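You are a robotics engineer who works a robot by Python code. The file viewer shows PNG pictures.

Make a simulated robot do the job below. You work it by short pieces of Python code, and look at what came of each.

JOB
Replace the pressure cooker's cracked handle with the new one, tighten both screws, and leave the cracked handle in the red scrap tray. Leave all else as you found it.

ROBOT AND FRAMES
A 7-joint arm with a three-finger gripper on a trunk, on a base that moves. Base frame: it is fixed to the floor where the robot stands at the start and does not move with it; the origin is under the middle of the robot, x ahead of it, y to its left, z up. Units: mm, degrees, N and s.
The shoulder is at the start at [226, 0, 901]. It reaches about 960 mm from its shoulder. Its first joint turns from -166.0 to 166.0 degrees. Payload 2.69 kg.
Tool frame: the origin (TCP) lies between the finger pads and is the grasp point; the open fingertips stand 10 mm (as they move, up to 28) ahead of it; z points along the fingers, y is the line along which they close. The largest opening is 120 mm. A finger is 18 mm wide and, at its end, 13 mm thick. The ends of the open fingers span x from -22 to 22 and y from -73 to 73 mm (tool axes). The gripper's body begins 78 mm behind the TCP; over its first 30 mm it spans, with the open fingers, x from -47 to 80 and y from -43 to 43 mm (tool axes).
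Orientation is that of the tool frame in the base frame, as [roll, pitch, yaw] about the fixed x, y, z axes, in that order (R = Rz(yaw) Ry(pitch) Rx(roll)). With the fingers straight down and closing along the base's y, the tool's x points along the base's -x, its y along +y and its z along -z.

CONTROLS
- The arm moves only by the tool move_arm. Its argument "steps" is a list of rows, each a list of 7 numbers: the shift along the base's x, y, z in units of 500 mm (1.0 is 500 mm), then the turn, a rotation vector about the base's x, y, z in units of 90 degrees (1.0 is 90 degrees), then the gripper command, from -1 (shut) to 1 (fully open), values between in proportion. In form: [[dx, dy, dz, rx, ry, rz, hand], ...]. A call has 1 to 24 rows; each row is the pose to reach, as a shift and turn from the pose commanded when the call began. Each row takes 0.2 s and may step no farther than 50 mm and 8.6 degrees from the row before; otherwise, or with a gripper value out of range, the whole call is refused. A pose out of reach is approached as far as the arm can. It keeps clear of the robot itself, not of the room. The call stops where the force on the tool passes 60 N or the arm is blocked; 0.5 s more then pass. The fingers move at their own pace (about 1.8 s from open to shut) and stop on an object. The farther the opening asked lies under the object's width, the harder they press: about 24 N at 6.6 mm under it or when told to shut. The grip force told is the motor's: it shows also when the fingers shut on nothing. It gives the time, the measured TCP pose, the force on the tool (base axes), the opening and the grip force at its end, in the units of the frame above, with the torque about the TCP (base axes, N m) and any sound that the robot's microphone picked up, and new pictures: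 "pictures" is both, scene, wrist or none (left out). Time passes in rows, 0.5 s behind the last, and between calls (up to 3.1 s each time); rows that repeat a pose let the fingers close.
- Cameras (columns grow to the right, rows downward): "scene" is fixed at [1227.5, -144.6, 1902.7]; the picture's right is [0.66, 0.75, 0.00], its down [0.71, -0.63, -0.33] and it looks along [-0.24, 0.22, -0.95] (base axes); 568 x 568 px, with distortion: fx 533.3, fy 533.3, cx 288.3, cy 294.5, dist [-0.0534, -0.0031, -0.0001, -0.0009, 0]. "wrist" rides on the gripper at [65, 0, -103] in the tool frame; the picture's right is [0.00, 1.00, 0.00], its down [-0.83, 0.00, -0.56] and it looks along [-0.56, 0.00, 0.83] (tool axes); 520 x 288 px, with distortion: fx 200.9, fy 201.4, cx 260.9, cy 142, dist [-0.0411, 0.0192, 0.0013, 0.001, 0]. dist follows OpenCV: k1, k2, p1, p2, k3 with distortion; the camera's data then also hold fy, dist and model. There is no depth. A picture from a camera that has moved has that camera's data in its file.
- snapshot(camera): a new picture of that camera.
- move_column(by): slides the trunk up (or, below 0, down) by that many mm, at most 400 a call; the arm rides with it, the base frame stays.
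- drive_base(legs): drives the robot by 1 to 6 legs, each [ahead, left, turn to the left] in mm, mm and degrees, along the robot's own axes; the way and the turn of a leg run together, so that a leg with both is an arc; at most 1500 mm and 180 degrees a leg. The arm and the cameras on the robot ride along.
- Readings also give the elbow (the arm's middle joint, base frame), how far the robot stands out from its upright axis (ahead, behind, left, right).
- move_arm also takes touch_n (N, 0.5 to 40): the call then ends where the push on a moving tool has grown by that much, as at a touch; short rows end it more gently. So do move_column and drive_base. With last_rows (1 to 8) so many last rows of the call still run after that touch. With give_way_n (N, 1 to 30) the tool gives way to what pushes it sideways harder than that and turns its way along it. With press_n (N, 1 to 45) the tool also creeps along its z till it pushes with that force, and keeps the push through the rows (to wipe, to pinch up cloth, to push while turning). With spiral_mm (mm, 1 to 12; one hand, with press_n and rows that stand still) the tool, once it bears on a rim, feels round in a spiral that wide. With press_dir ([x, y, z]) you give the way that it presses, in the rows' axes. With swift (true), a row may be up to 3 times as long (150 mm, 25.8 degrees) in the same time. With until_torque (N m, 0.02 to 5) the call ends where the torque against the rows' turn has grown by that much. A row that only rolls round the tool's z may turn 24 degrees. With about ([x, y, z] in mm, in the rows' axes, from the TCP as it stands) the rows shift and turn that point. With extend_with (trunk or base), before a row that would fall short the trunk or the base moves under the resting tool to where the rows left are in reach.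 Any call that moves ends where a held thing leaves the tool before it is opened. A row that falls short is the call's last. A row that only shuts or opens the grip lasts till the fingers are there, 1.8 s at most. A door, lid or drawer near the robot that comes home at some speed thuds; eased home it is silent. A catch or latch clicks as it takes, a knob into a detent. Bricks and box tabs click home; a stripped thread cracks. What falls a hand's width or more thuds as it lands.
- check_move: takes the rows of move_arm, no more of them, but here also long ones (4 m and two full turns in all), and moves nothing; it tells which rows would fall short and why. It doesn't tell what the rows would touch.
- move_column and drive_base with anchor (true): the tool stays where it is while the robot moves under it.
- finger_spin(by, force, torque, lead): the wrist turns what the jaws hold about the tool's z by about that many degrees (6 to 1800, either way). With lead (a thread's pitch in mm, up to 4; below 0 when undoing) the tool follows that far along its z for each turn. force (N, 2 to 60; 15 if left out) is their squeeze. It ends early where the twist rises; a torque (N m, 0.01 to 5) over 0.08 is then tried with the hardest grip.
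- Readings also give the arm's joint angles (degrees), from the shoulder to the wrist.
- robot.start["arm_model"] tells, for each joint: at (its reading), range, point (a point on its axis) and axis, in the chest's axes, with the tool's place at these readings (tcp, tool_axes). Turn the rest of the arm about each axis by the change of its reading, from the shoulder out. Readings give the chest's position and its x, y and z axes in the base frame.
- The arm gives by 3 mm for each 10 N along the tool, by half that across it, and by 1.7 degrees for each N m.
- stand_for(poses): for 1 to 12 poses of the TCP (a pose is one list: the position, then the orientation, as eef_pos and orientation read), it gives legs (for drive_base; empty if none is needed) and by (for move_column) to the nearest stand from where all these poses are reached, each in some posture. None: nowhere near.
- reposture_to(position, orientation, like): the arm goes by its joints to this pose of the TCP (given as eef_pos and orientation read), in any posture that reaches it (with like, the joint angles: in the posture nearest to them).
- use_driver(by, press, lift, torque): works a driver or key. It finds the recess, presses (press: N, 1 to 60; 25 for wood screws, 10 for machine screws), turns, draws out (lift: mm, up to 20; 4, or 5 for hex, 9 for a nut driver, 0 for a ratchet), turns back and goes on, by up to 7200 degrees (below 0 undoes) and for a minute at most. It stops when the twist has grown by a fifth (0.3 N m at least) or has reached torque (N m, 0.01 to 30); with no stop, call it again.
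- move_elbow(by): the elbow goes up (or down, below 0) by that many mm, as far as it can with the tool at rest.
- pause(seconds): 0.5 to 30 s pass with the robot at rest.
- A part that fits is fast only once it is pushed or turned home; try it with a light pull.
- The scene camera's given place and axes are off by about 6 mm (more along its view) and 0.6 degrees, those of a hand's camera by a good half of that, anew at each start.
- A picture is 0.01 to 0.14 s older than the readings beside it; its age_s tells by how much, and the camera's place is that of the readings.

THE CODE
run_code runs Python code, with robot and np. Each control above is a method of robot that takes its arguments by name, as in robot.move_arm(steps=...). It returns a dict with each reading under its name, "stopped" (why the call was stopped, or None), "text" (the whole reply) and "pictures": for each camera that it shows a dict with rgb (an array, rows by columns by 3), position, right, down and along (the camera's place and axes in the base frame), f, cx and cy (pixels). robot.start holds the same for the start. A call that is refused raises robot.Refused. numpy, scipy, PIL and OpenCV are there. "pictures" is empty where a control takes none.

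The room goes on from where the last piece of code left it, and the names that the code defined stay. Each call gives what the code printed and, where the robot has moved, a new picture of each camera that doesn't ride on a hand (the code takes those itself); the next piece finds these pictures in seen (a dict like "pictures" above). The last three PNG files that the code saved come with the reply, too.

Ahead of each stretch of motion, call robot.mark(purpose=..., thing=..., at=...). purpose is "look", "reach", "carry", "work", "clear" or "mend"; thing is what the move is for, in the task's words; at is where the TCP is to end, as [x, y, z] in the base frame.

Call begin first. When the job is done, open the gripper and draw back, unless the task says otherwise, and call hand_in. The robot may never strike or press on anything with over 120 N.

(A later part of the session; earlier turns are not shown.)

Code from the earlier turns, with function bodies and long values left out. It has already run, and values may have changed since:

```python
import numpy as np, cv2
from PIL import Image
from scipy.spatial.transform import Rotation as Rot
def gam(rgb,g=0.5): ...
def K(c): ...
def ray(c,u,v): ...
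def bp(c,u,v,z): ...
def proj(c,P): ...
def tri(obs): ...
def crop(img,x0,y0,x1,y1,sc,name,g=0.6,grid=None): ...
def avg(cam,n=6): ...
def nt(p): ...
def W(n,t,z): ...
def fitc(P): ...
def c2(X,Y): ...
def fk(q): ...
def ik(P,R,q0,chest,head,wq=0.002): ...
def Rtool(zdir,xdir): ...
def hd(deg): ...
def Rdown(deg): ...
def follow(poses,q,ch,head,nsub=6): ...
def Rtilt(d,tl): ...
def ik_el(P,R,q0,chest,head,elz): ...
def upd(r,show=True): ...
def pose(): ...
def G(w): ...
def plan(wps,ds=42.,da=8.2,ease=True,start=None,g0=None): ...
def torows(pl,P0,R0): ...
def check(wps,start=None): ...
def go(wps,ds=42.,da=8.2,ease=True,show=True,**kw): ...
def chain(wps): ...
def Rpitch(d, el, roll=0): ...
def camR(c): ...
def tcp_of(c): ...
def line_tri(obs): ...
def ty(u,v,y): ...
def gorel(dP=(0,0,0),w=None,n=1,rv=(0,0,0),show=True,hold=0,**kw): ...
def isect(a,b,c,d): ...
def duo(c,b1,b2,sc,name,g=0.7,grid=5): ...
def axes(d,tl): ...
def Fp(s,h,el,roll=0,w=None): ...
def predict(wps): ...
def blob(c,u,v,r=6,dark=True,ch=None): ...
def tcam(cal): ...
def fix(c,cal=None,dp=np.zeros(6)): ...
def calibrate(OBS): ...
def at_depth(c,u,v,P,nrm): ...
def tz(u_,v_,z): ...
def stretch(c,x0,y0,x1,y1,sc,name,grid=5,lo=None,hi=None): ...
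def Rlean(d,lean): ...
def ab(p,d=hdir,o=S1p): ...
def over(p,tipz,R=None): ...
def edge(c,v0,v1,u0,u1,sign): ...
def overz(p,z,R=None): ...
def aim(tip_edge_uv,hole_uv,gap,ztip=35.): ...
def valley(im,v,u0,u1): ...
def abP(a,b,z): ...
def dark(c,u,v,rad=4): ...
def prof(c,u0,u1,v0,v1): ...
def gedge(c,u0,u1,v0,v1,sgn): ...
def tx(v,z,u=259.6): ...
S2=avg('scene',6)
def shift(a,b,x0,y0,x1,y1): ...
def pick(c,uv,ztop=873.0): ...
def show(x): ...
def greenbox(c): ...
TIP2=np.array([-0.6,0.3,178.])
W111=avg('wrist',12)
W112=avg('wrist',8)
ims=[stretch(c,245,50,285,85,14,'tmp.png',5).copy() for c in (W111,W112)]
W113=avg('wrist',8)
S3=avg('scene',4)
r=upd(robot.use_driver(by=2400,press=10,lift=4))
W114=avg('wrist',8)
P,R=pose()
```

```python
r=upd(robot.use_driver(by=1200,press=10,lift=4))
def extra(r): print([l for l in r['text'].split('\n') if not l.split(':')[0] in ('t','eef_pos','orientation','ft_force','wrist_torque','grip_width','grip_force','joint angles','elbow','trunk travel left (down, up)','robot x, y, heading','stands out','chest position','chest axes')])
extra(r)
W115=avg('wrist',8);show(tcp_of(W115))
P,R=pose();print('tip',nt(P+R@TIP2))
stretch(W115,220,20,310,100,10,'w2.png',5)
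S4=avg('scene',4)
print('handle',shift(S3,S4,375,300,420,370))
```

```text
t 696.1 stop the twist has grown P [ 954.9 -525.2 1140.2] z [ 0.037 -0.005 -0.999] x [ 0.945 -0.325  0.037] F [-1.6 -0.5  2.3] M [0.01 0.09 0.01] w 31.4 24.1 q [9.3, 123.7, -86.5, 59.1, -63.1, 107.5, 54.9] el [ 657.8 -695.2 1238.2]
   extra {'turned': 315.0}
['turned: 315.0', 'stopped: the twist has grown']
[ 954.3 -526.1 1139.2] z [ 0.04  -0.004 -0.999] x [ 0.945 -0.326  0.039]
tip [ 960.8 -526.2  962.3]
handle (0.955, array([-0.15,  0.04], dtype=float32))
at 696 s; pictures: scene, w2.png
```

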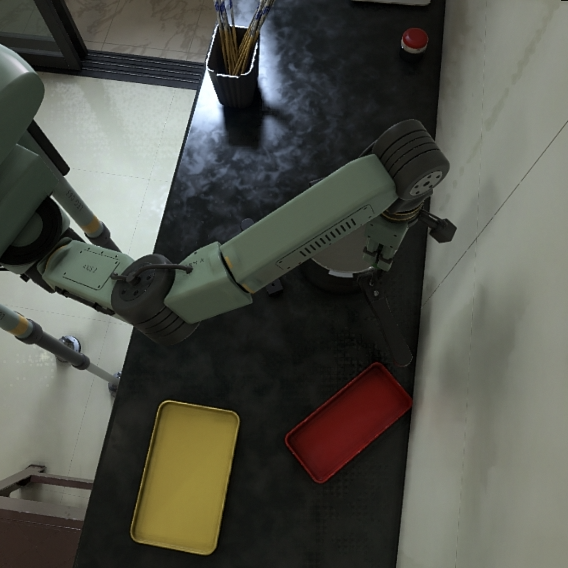

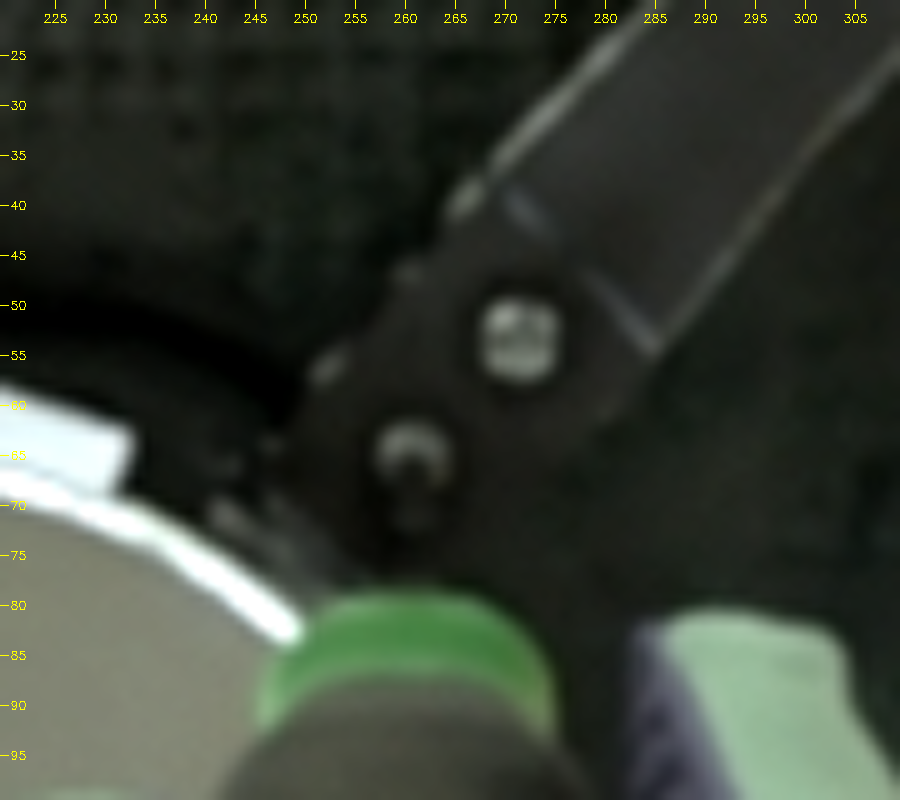

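```python
def snug(tq=0.45,n=8,step=3.5,press=10):
    P,R=pose();z=R[:,2]
    rows=[[0,0,0,0,0,0,-1]]*3+[[0,0,0,*map(float,z*step*k/90),-1] for k in range(1,n+1)]
    r=upd(robot.move_arm(steps=rows,press_n=press,until_torque=tq,about=list(map(float,R@np.array([-1.0,0.4,178])))))
    P2,R2=pose();print('turned',np.round(np.degrees(Rot.from_matrix(R.T@R2).as_rotvec()),1));extra(r);return r
r=snug()
S5=avg('scene',4);print('handle',shift(S4,S5,375,300,420,370))
```

```text
t 699.5 stop None P [ 953.7 -524.9 1139.6] z [ 0.043 -0.009 -0.999] x [ 0.693 -0.72   0.037] F [-1.1  0.5  7.6] M [-0.04  0.1   0.39] w 31.4 24.1 q [9.5, 125.1, -88.8, 59.5, -61.2, 106.2, 81.6] el [ 654.8 -696.7 1246.3]
   extra {"joints allow a turn about the tool's z of": [90.0, -250.0]}
turned [-0.   0.4 27.1]
["joints allow a turn about the tool's z of: [90.0, -250.0]"]
handle (0.961, array([-0.03, -0.02], dtype=float32))
at 700 s; pictures: scene
```

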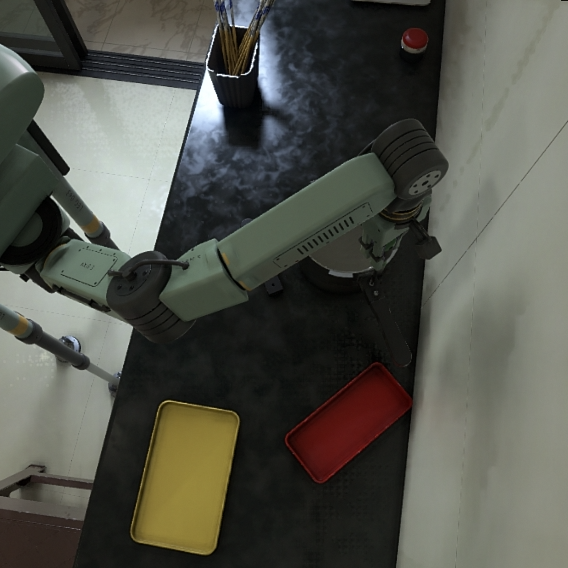

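```python
W116=avg('wrist',6)
ims=[crop(c,215,45,305,180,4,'tmp.png',0.6,10).copy() for c in (W111,W115,W116)]
Image.fromarray(np.hstack(ims)).save('m.png')
r=robot.pause(seconds=0.5);print(r['ft_force'],r['wrist_torque'])
```

```text
[-1.2, -0.1, 8.6] [-0.09, 0.01, 0.25]
at 700 s; pictures: scene, tmp.png, m.png
```

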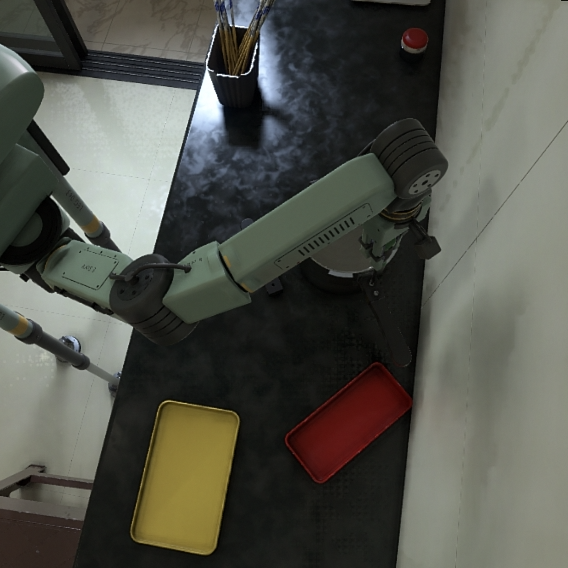

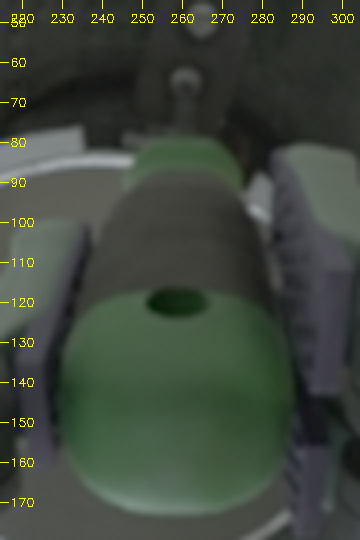

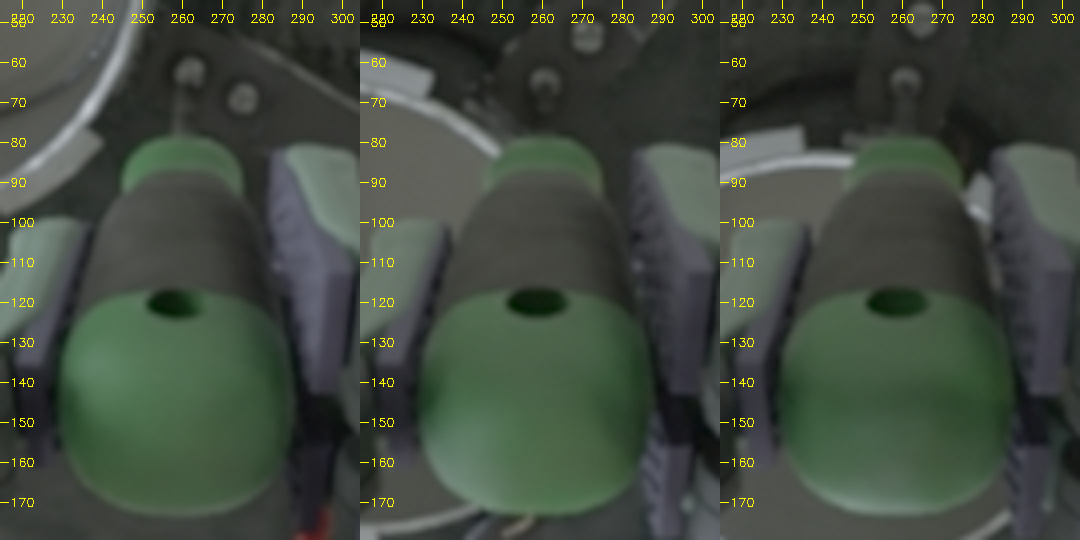

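```python
def snug2(tq,n,step=3.,press=11,lead=1):
    P,R=pose();z=R[:,2]
    rows=[[0,0,0,0,0,0,-1]]*lead+[[0,0,0,*map(float,z*step*k/90),-1] for k in range(1,n+1)]
    r=upd(robot.move_arm(steps=rows,press_n=press,until_torque=tq,about=list(map(float,R@np.array([-1.0,0.4,178])))))
    P2,R2=pose();print('turned',np.round(np.degrees(Rot.from_matrix(R.T@R2).as_rotvec()),1));return r
r=snug2(0.3,6,lead=0)
S6=avg('scene',4);print('handle',shift(S5,S6,375,300,420,370))
```

```text
t 702.6 stop None P [ 952.8 -527.9 1138.7] z [ 0.045 -0.005 -0.999] x [ 0.435 -0.9    0.024] F [-0.1 -1.4 10.6] M [-0.13  0.05  0.28] w 31.4 23.6 q [10.2, 125.1, -88.4, 60.3, -61.0, 105.7, 99.8] el [ 651.9 -701.4 1250.7]
   extra {"joints allow a turn about the tool's z of": [70.0, -270.0]}
turned [ 0.2 -0.1 18.1]
handle (0.96, array([-0.07,  0.12], dtype=float32))
at 703 s; pictures: scene
```

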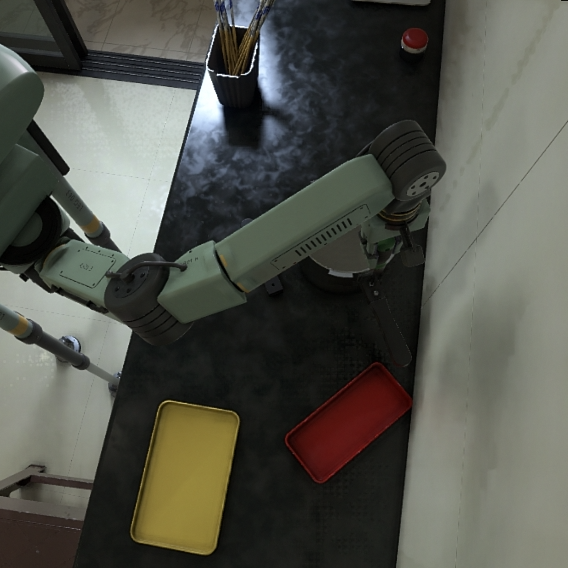

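```python
r0=robot.snapshot(camera='wrist');print({k:r0[k] for k in r0 if k not in('pictures','text')})
r=snug2(0.3,12,step=3.,press=12,lead=0)
S7=avg('scene',4);print('handle',shift(S6,S7,375,300,420,370))
```

```text
{'stopped': None, 'taken': ''}
t 705.7 stop None P [ 953.6 -526.3 1138.7] z [ 0.025 -0.01  -1.   ] x [-0.174 -0.985  0.005] F [-3.3 -1.1 11.1] M [-0.17  0.49  0.49] w 32.0 24.1 q [9.0, 125.0, -89.3, 58.6, -60.6, 107.0, 135.0] el [ 654.1 -698.4 1243.4]
   extra {"joints allow a turn about the tool's z of": [30.0, -310.0]}
turned [-1.2  0.1 35.8]
handle (0.795, array([-0.06,  0.13], dtype=float32))
at 706 s; pictures: scene
```

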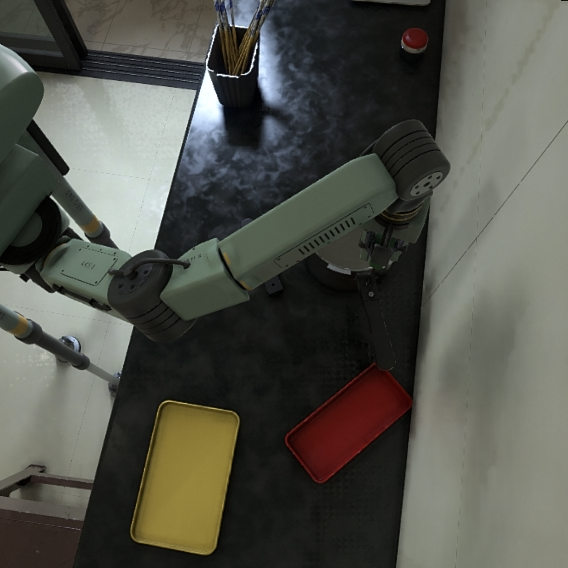

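```python
W117=avg('wrist',8);show(tcp_of(W117))
ims=[stretch(c,295,235,425,385,4,'tmp.png',10).copy() for c in (S6,S7)]
Image.fromarray(np.hstack(ims)).save('m.png')
crop(W117,200,0,320,190,5,'w.png',0.6,10)
```

```text
[ 951.8 -526.4 1137.8] z [ 0.027 -0.008 -1.   ] x [-0.173 -0.985  0.003]
at 706 s; pictures: tmp.png, m.png, w.png
```

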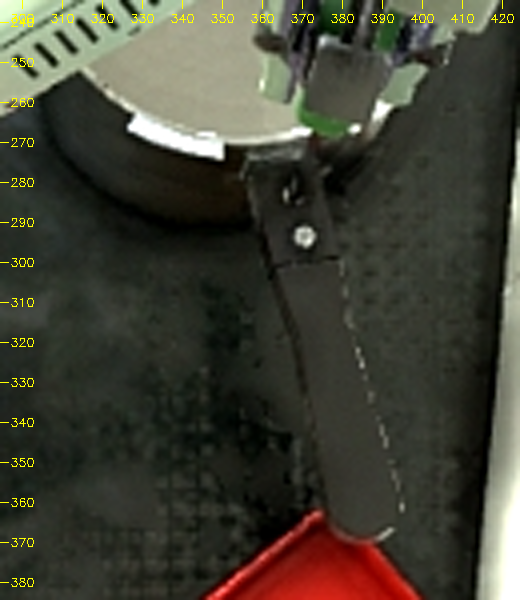

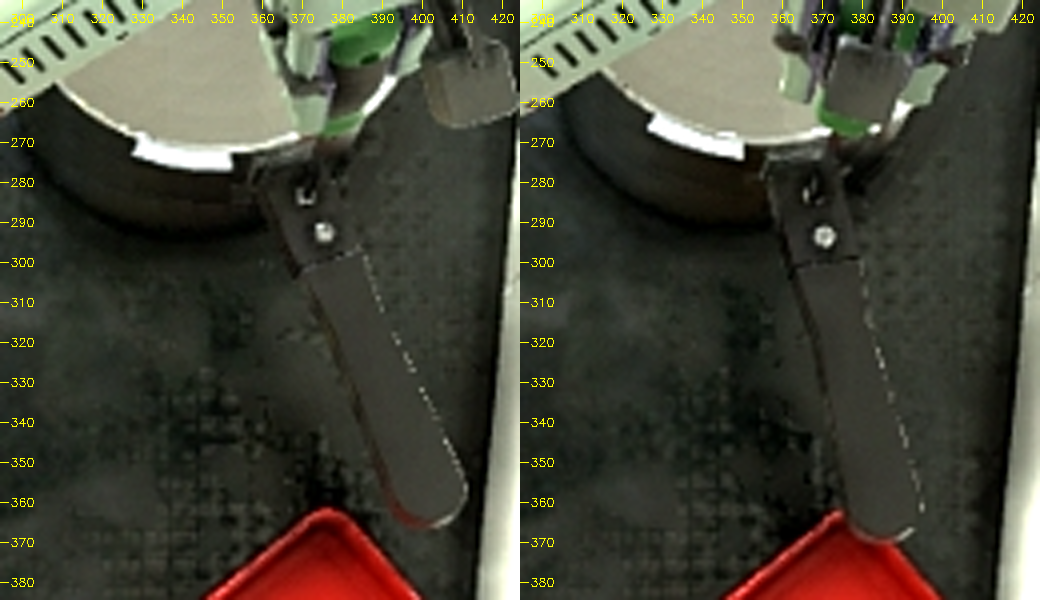

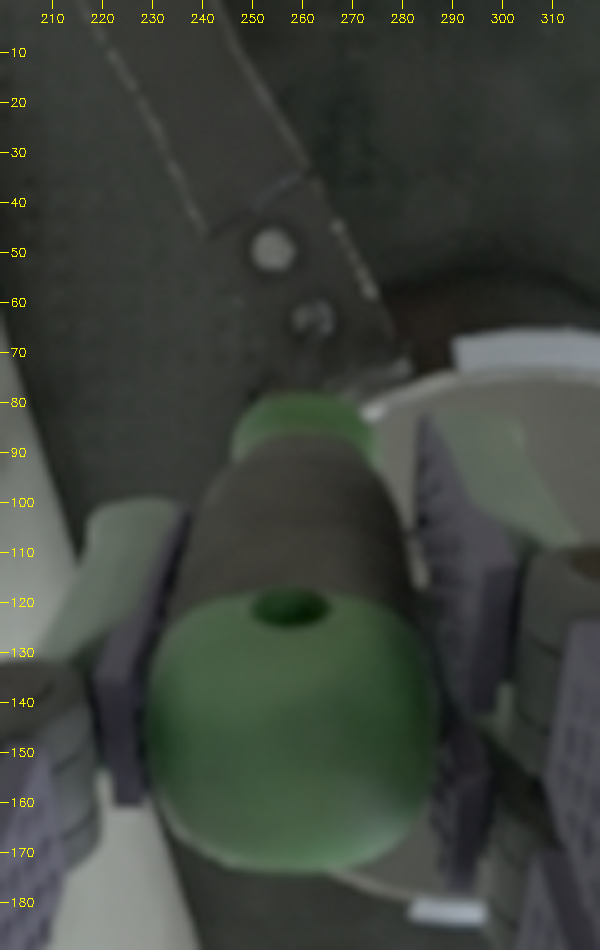

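```python
Pc,Rc_=tcp_of(W117);P,R=pose()
so=(Pc+P)/2+Rc_@tz(254,49.3,172.5);print(nt(so))
Rv=Rlean(50,2)
Pv=so+[0,0,9]-Rv@TIP2
robot.mark(purpose="reach",thing="outer screw",at=list(map(float,Pv)))
z=R[:,2]
rows=[[*map(float,-z*1.5/500),*map(float,-z*4/90),-1],[*map(float,-z*7/500),*map(float,-z*6/90),-1],[*map(float,-z*15/500),*map(float,-z*8/90),-1]]
r=upd(robot.move_arm(steps=rows))
W118=avg('wrist',8);show(tcp_of(W118))
crop(W118,200,0,320,190,5,'w.png',0.6,10)
S8=avg('scene',4)
ims=[stretch(c,295,235,425,385,4,'tmp.png',10).copy() for c in (S7,S8)]
Image.fromarray(np.hstack(ims)).save('m.png')
```

```text
[ 962.  -549.4  966.1]
t 706.7 stop None P [ 954.5 -528.7 1149.4] z [ 0.045  0.001 -0.999] x [-0.051 -0.999 -0.003] F [ 0.5 -1.1 -1.2] M [0.03 0.02 0.01] w 31.7 23.5 q [9.5, 124.2, -85.8, 58.3, -63.2, 108.1, 128.4] el [ 656.8 -699.8 1244.3]
   extra {"joints allow a turn about the tool's z of": [40.0, -300.0]}
[ 953.4 -529.3 1147.6] z [ 0.047  0.    -0.999] x [-0.054 -0.999 -0.003]
at 707 s; pictures: scene, w.png, tmp.png, m.png
```

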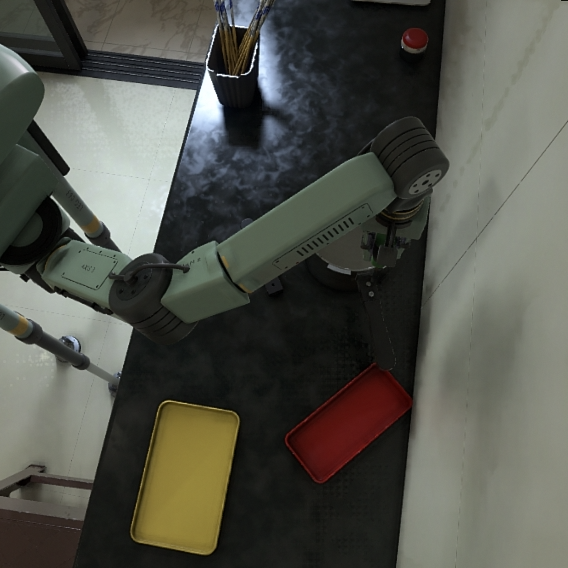

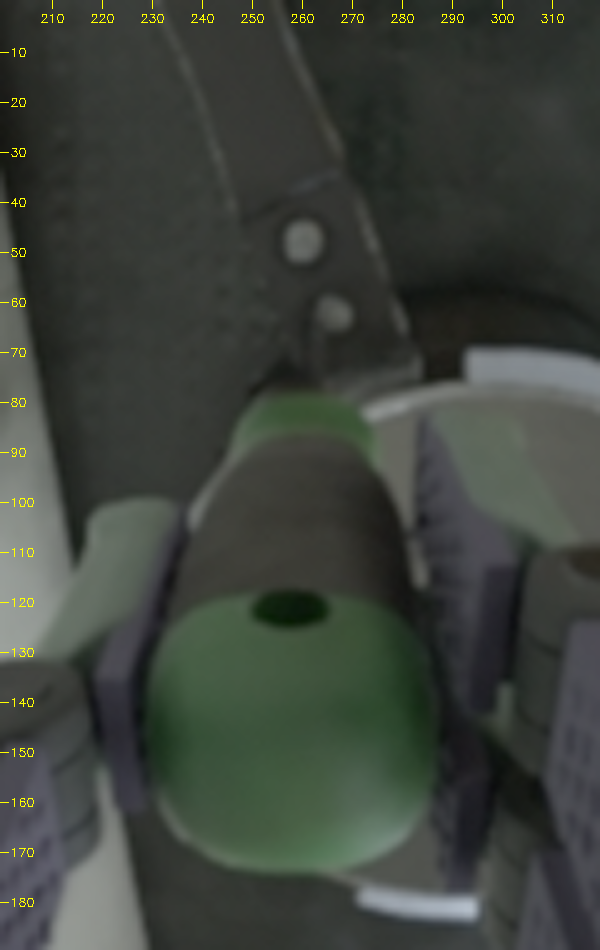

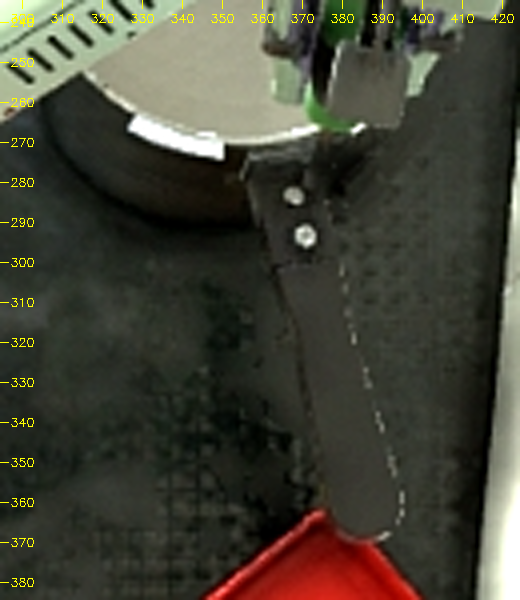

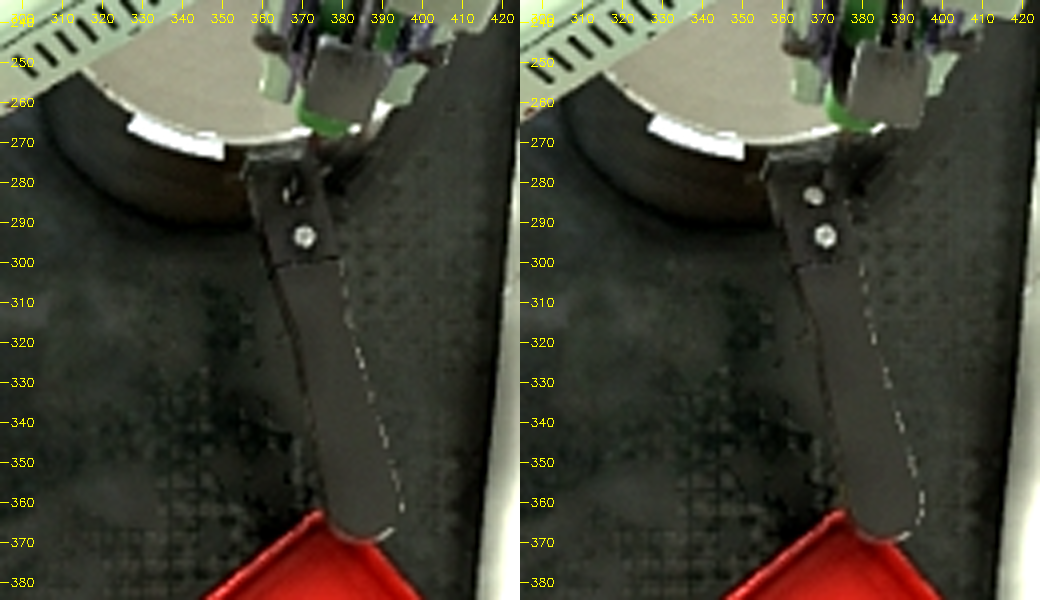

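```python
Pc,Rc_=tcp_of(W118);P,R=pose()
so2=(Pc+P)/2+Rc_@tz(260.2,47.9,182.5);si2=(Pc+P)/2+Rc_@tz(266.4,62.2,185.5);print(nt(so2),nt(si2))
so=(so+so2)/2
TIP3=np.array([1.0,1.8,178.])
Pv=so+[0,0,7]-Rv@TIP3
r=go([((P+Pv)/2+[0,0,4],Rlean(-20,2),0),(Pv,Rv,0)],ds=20,da=8.2)
W119=avg('wrist',20);show(tcp_of(W119))
ims=[stretch(c,240,45,290,90,12,'tmp.png',5,lo=0,hi=70).copy() for c in (W118,W119)]
Image.fromarray(np.hstack(ims)).save('m.png')
```

```text
[ 961.7 -549.7  966.1] [ 954.3 -530.5  962.8]
t 710.9 stop None P [ 953.3 -548.2 1149.4] z [ 0.039  0.003 -0.999] x [0.645 0.763 0.028] F [ 0.4 -0.3 -0.7] M [-0.03 -0.01  0.03] w 31.7 23.8 q [9.8, 117.5, -74.1, 57.8, -74.3, 115.0, -13.7] el [ 669.1 -710.3 1213.9]
   extra {"joints allow a turn about the tool's z of": [180.0, -150.0]}
[ 955.  -548.4 1149.6] z [ 0.04   0.003 -0.999] x [0.646 0.763 0.028]
at 711 s; pictures: scene, tmp.png, m.png
```

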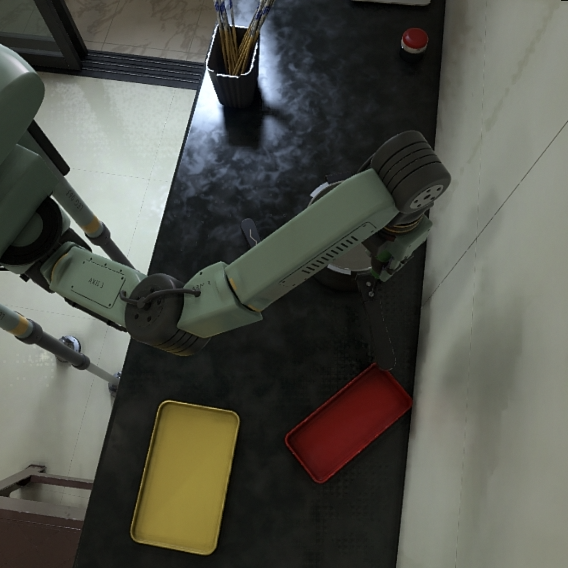

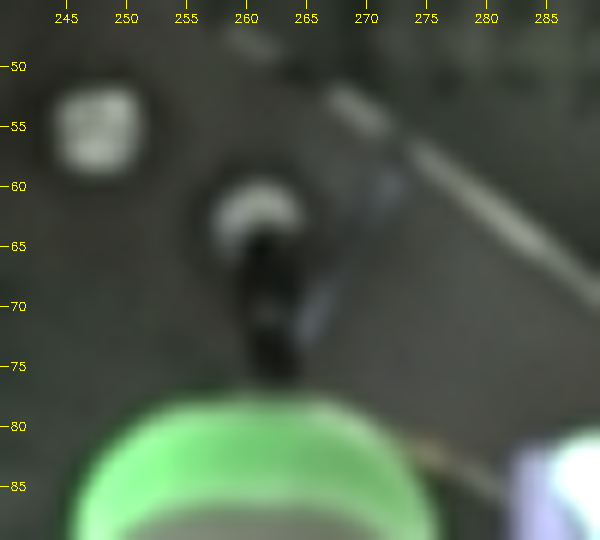

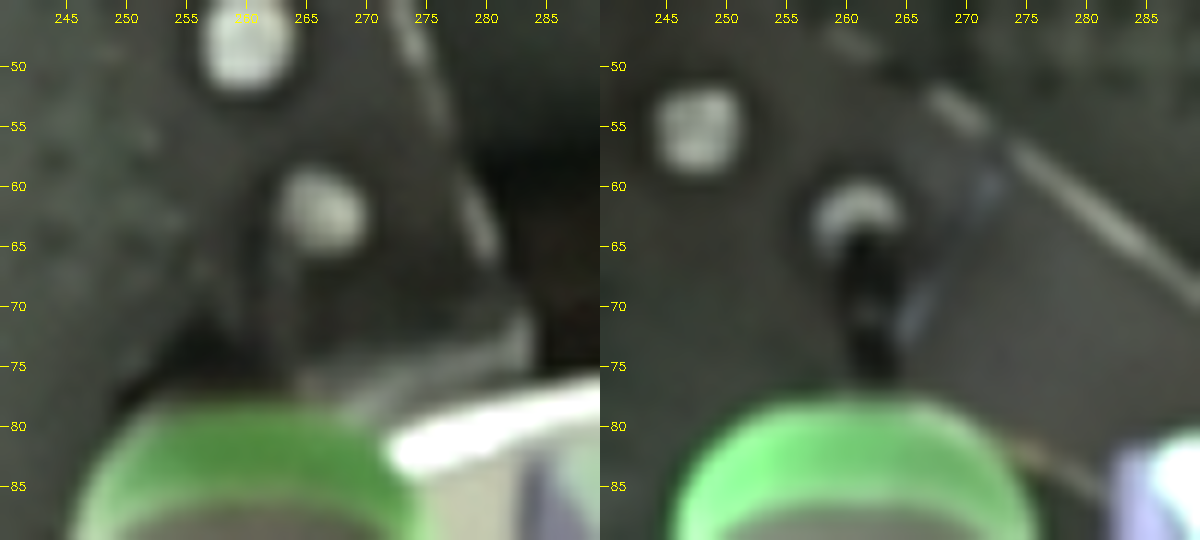

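```python
P,R=pose()
robot.mark(purpose="work",thing="outer screw",at=list(map(float,P-[0,0,9])))
r=upd(robot.use_driver(by=2400,press=9,lift=4));extra(r)
W120=avg('wrist',8);show(tcp_of(W120))
P,R=pose();print('tip',nt(P+R@TIP3))
stretch(W120,220,20,310,100,10,'w2.png',5)
S9=avg('scene',4)
ims=[stretch(c,295,235,425,385,4,'tmp.png',10).copy() for c in (S8,S9)]
Image.fromarray(np.hstack(ims)).save('m.png')
```

```text
t 766.9 stop None P [ 955.7 -545.8 1149.4] z [ 0.033 -0.017 -0.999] x [-0.269 -0.963  0.007] F [ 0.2 -0.   0.1] M [-0.03 -0.02  0.  ] w 31.7 23.8 q [9.8, 124.9, -87.7, 56.4, -62.7, 109.1, 138.3] el [ 655.  -701.4 1248.6]
   extra {'turned': 51.0}
['turned: 51.0']
[ 955.1 -546.8 1150.2] z [ 0.032 -0.017 -0.999] x [-0.273 -0.962  0.008]
tip [ 959.7 -549.2  971.5]
at 767 s; pictures: scene, w2.png, tmp.png, m.png
```

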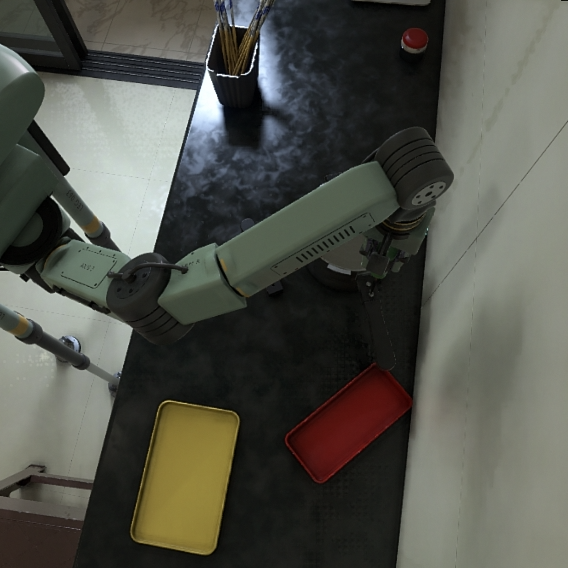

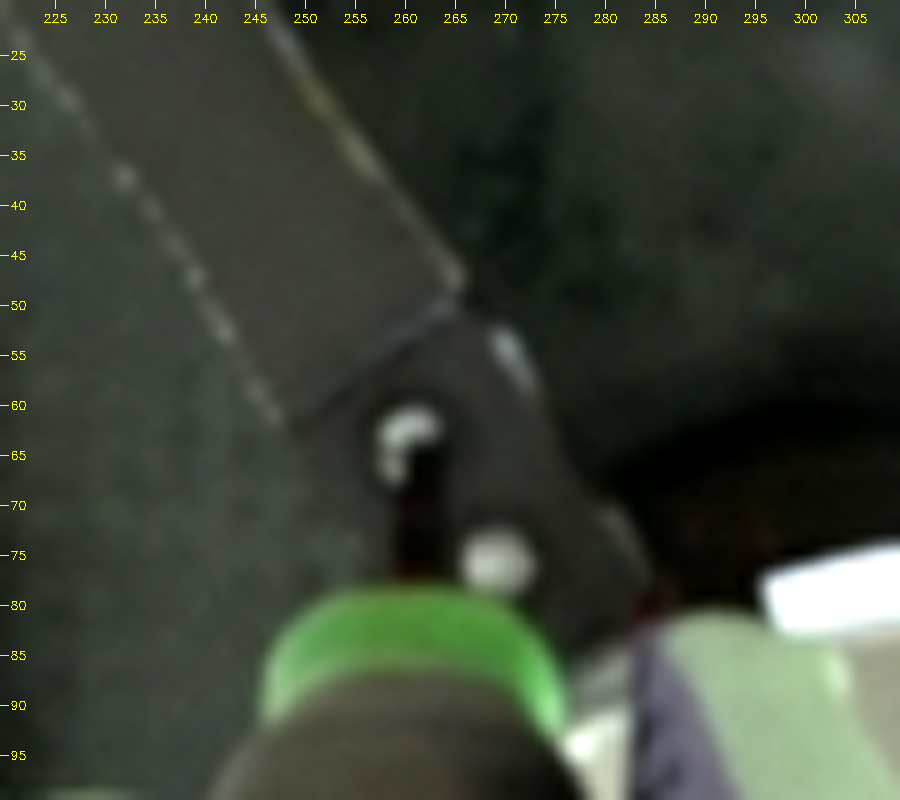

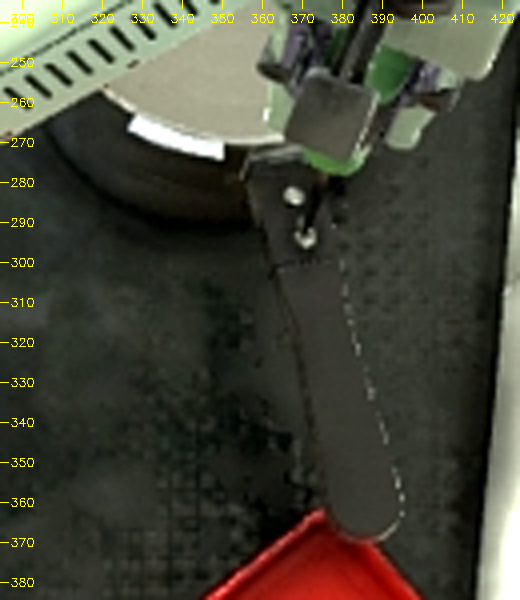

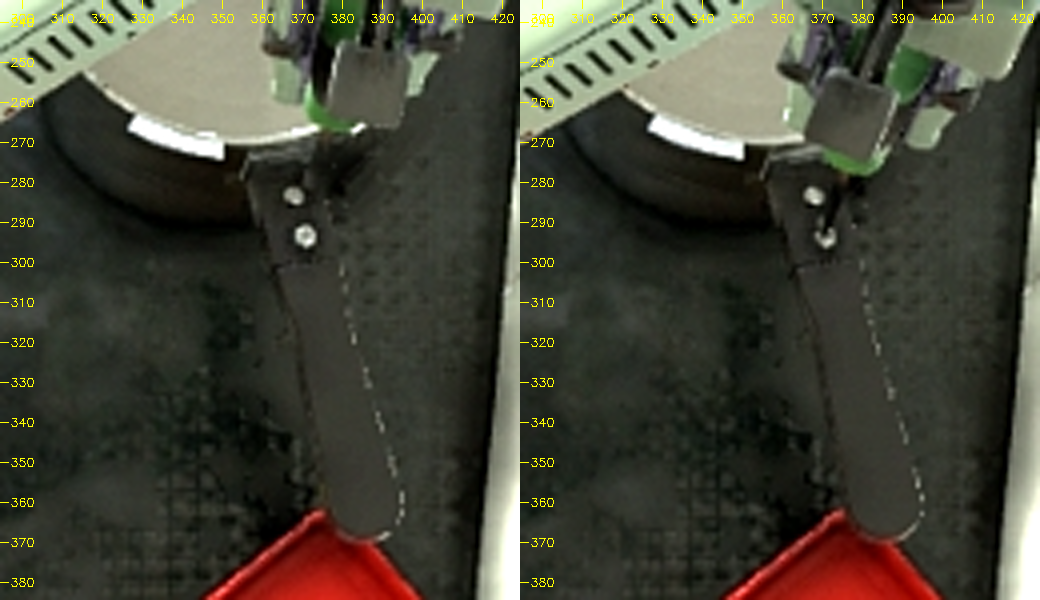

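```python
print(tz(260.7,64.3,183),tz(261.8,64.4,178))
P,R=pose()
d=tz(260.7,64.3,183)-tz(261.8,64.4,178);d[2]=0
r=gorel(R@d,n=1,touch_n=3)
W121=avg('wrist',12);show(tcp_of(W121))
ims=[stretch(c,245,50,285,85,14,'tmp.png',5,lo=0,hi=70).copy() for c in (W120,W121)]
Image.fromarray(np.hstack(ims)).save('m.png')
```

```text
[ -0.2   0.3 183. ] [  0.7   1.8 178. ]
t 767.4 stop None P [ 956.6 -547.  1150.1] z [ 0.033 -0.017 -0.999] x [-0.269 -0.963  0.007] F [ 0.4  0.5 -1.1] M [0. 0. 0.] w 31.7 24.1 q [9.6, 124.2, -86.7, 56.1, -63.8, 109.7, 138.5] el [ 656.8 -696.8 1243.5]
   extra {"joints allow a turn about the tool's z of": [30.0, -310.0]}
[ 956.4 -546.6 1148.9] z [ 0.03  -0.016 -0.999] x [-0.27  -0.963  0.007]
at 767 s; pictures: scene, tmp.png, m.png
```

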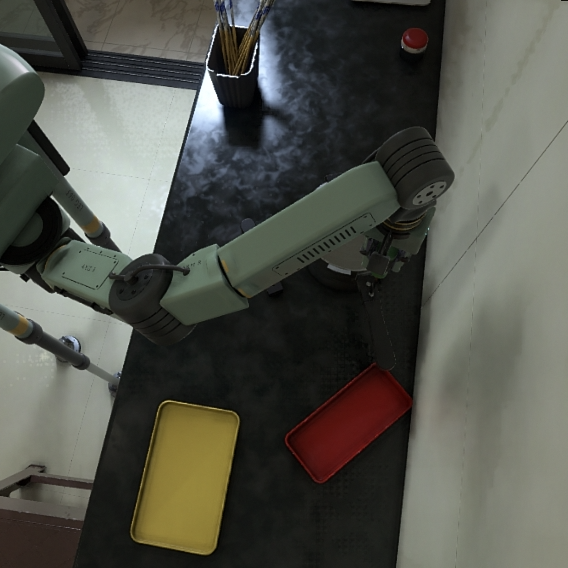

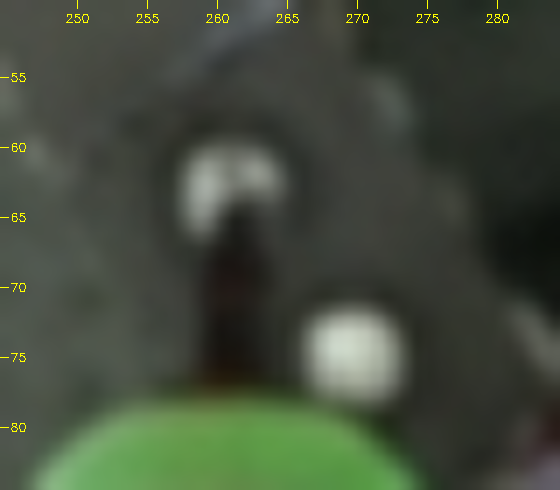

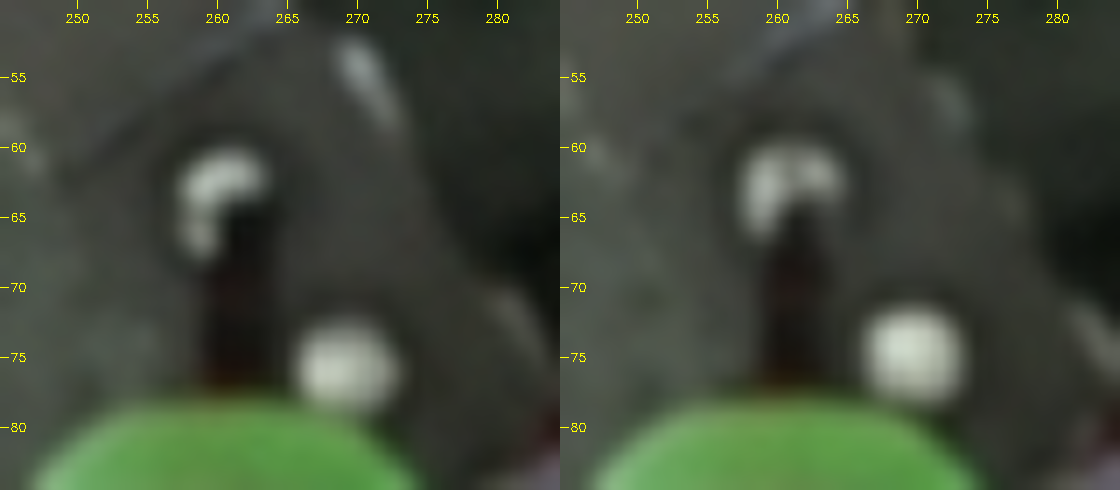

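```python
r=upd(robot.use_driver(by=2400,press=10,lift=4));extra(r)
W122=avg('wrist',8);show(tcp_of(W122))
P,R=pose();print('tip',nt(P+R@TIP3))
stretch(W122,220,20,310,100,10,'w2.png',5)
S10=avg('scene',4)
ims=[stretch(c,295,235,425,385,4,'tmp.png',10).copy() for c in (S9,S10)]
Image.fromarray(np.hstack(ims)).save('m.png')
```

```text
t 820.0 stop None P [ 961.7 -542.9 1141.9] z [ 0.039 -0.002 -0.999] x [-0.189 -0.982 -0.005] F [ 0.4 -0.8 -0.2] M [0.01 0.02 0.  ] w 31.7 24.0 q [9.5, 124.9, -89.5, 56.2, -61.4, 107.1, 133.0] el [ 659.  -695.3 1245. ]
   extra {'turned': 150.0}
['turned: 150.0']
[ 962.1 -542.6 1143.1] z [ 0.039 -0.002 -0.999] x [-0.189 -0.982 -0.006]
tip [ 966.6 -543.9  964. ]
at 820 s; pictures: scene, w2.png, tmp.png, m.png
```

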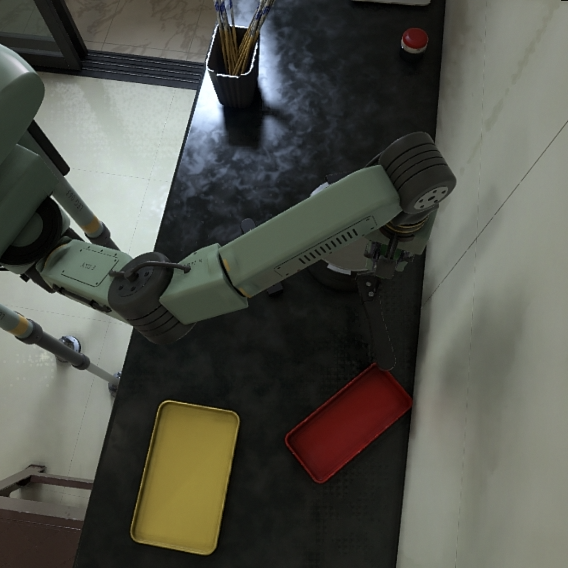

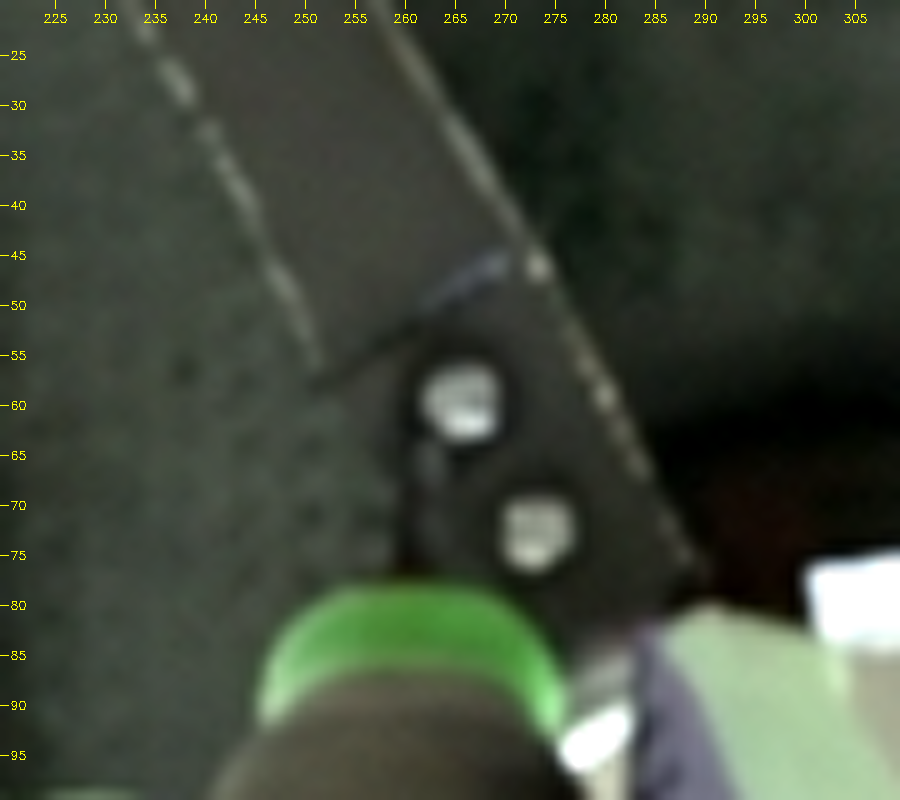

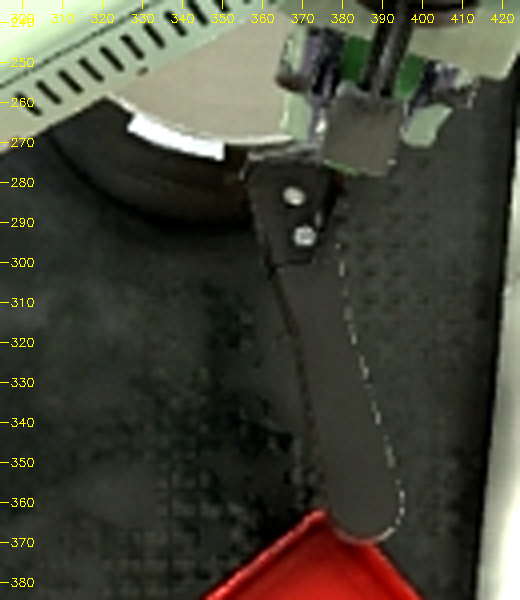

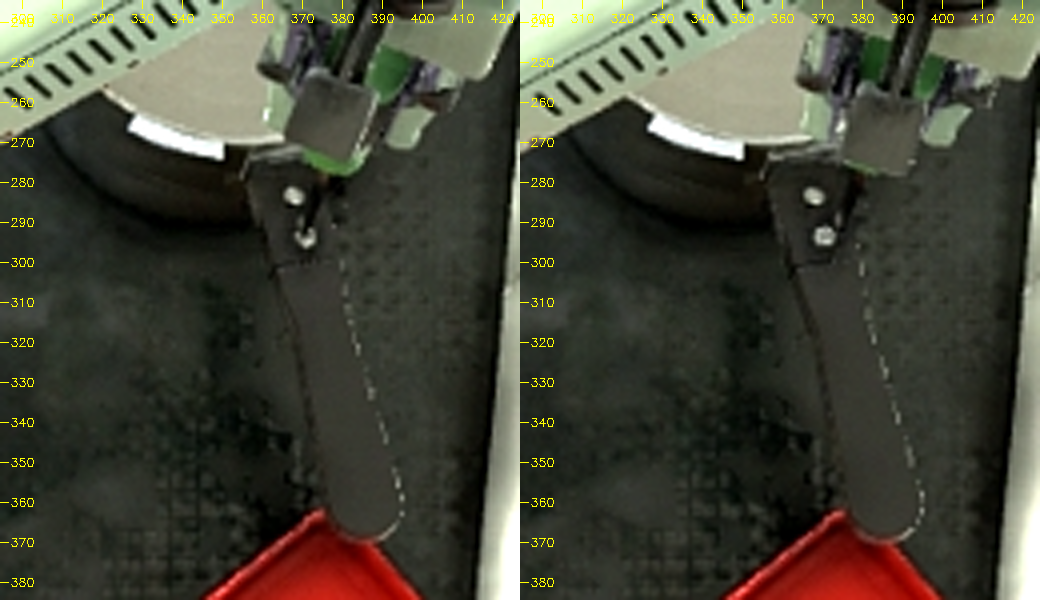

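```python
W122=avg('wrist',16)
Pc,Rc_=tcp_of(W122);P,R=pose();Pm=(Pc+P)/2
a=tz(265.7,59.8,Pm[2]-965.8);b=tz(273.2,72.8,Pm[2]-962.8);print(a,b,np.linalg.norm((a-b)[:2]),nt(Pm+R@a),nt(Pm+R@b))
ims=[stretch(c,245,48,285,88,12,'tmp.png',5,lo=0,hi=50).copy() for c in (W121,W122)]
ims2=[crop(c,215,70,305,180,4,'tmp.png',0.6,10).copy() for c in (W111,W119,W122)]
Image.fromarray(np.hstack(ims)).save('m.png');Image.fromarray(np.hstack(ims2)).save('m2.png')
```

```text
[  6.9   7.  176.7] [-10.9  17.8 179.7] 20.820182516010757 [ 960.5 -548.6  965.6] [ 953.4 -529.1  962.3]
at 820 s; pictures: tmp.png, m.png, m2.png
```

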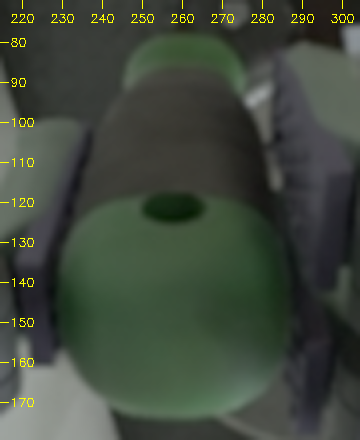

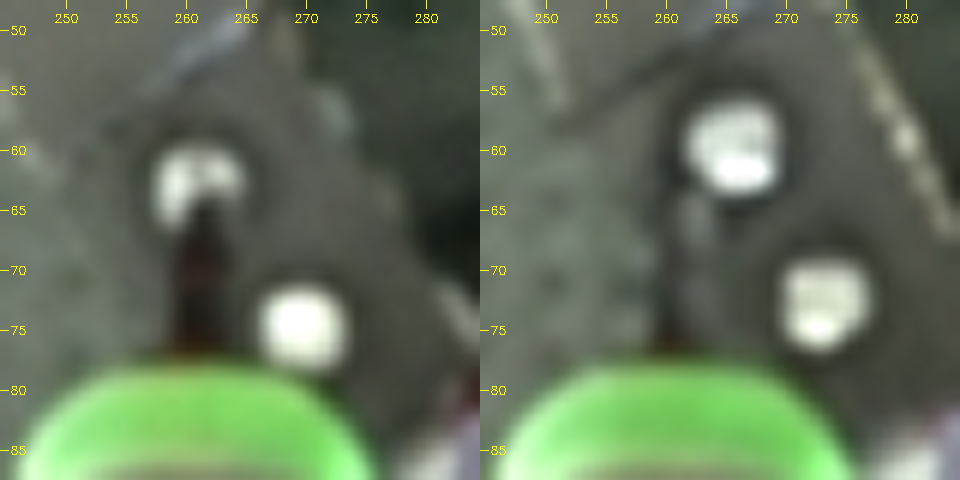

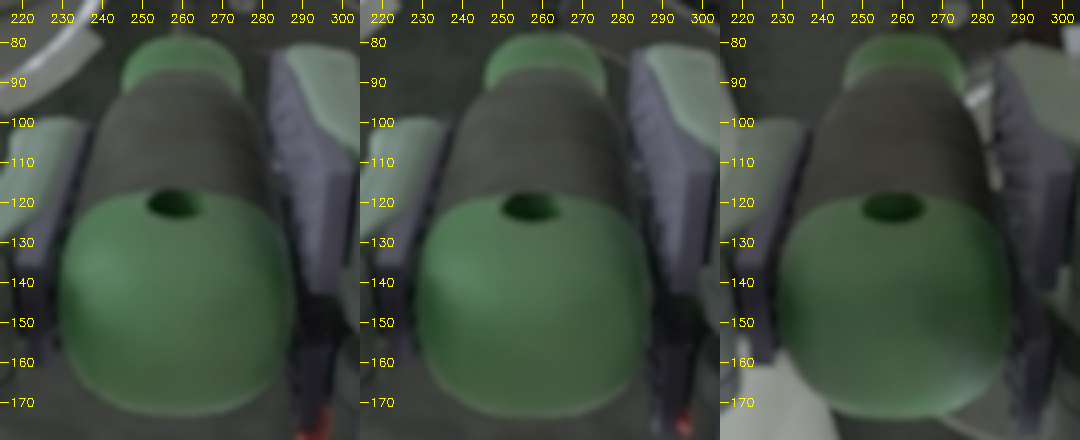

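```python
so=W(961.2,-549.0,965.8)
TIP3=np.array([0.9,1.6,178.])
Pv=so+[0,0,6]-Rv@TIP3
robot.mark(purpose="mend",thing="outer screw",at=list(map(float,Pv)))
P,R=pose()
r=go([(P+[0,0,8],Rot.from_rotvec(-R[:,2]*np.radians(8)).as_matrix()@R,0),((P+Pv)/2+[0,0,6],Rlean(-25,2),0),(Pv,Rv,0)],ds=10,da=8.2)
W123=avg('wrist',16);show(tcp_of(W123))
stretch(W123,240,45,290,90,12,'w2.png',5,lo=0,hi=70)
```

```text
t 824.3 stop None P [ 953.7 -549.3 1150.1] z [ 0.034  0.003 -0.999] x [0.639 0.769 0.024] F [ 0.4 -0.8 -1.5] M [-0.02  0.01 -0.03] w 31.7 23.6 q [9.9, 117.6, -74.3, 57.6, -74.0, 115.1, -14.5] el [ 667.8 -711.7 1211.8]
   extra {"joints allow a turn about the tool's z of": [190.0, -150.0]}
[ 953.7 -550.5 1149.5] z [ 0.036  0.003 -0.999] x [0.637 0.77  0.025]
at 824 s; pictures: scene, w2.png
```

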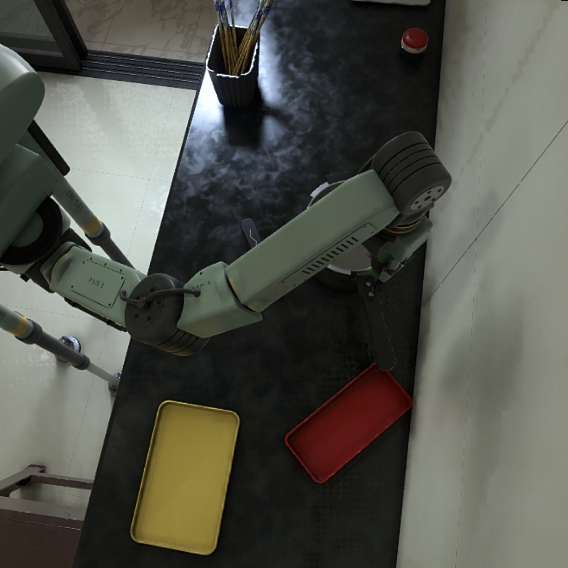

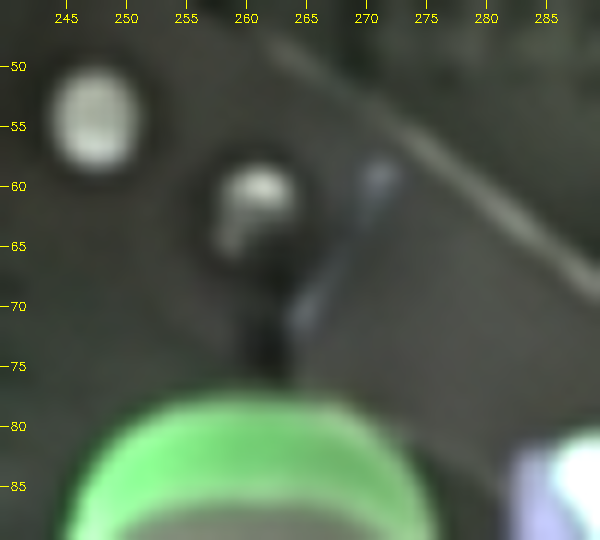

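```python
P,R=pose()
robot.mark(purpose="work",thing="outer screw",at=list(map(float,P-[0,0,9])))
r=gorel(R@np.array([1.1,-0.9,1.5]),n=1,touch_n=3,show=False)
r=upd(robot.use_driver(by=2400,press=7,lift=4));extra(r)
W124=avg('wrist',8);show(tcp_of(W124))
P,R=pose();print('tip',nt(P+R@TIP3))
stretch(W124,220,20,310,100,10,'w2.png',5)
S11=avg('scene',4)
ims=[stretch(c,295,235,425,385,4,'tmp.png',10).copy() for c in (S10,S11)]
Image.fromarray(np.hstack(ims)).save('m.png')
```

```text
t 873.7 stop None P [ 957.9 -546.9 1145.8] z [ 0.03  -0.004 -1.   ] x [-0.24  -0.971 -0.003] F [-0.2 -0.5 -1. ] M [-0.    0.01 -0.01] w 31.7 24.2 q [10.2, 124.9, -88.5, 56.5, -61.6, 108.0, 136.1] el [ 651.2 -700.9 1244.6]
   extra {'turned': 111.0}
['turned: 111.0']
[ 958.1 -547.6 1146.8] z [ 0.031 -0.002 -1.   ] x [-0.24  -0.971 -0.005]
tip [ 961.4 -548.1  967.8]
at 874 s; pictures: scene, w2.png, tmp.png, m.png
```

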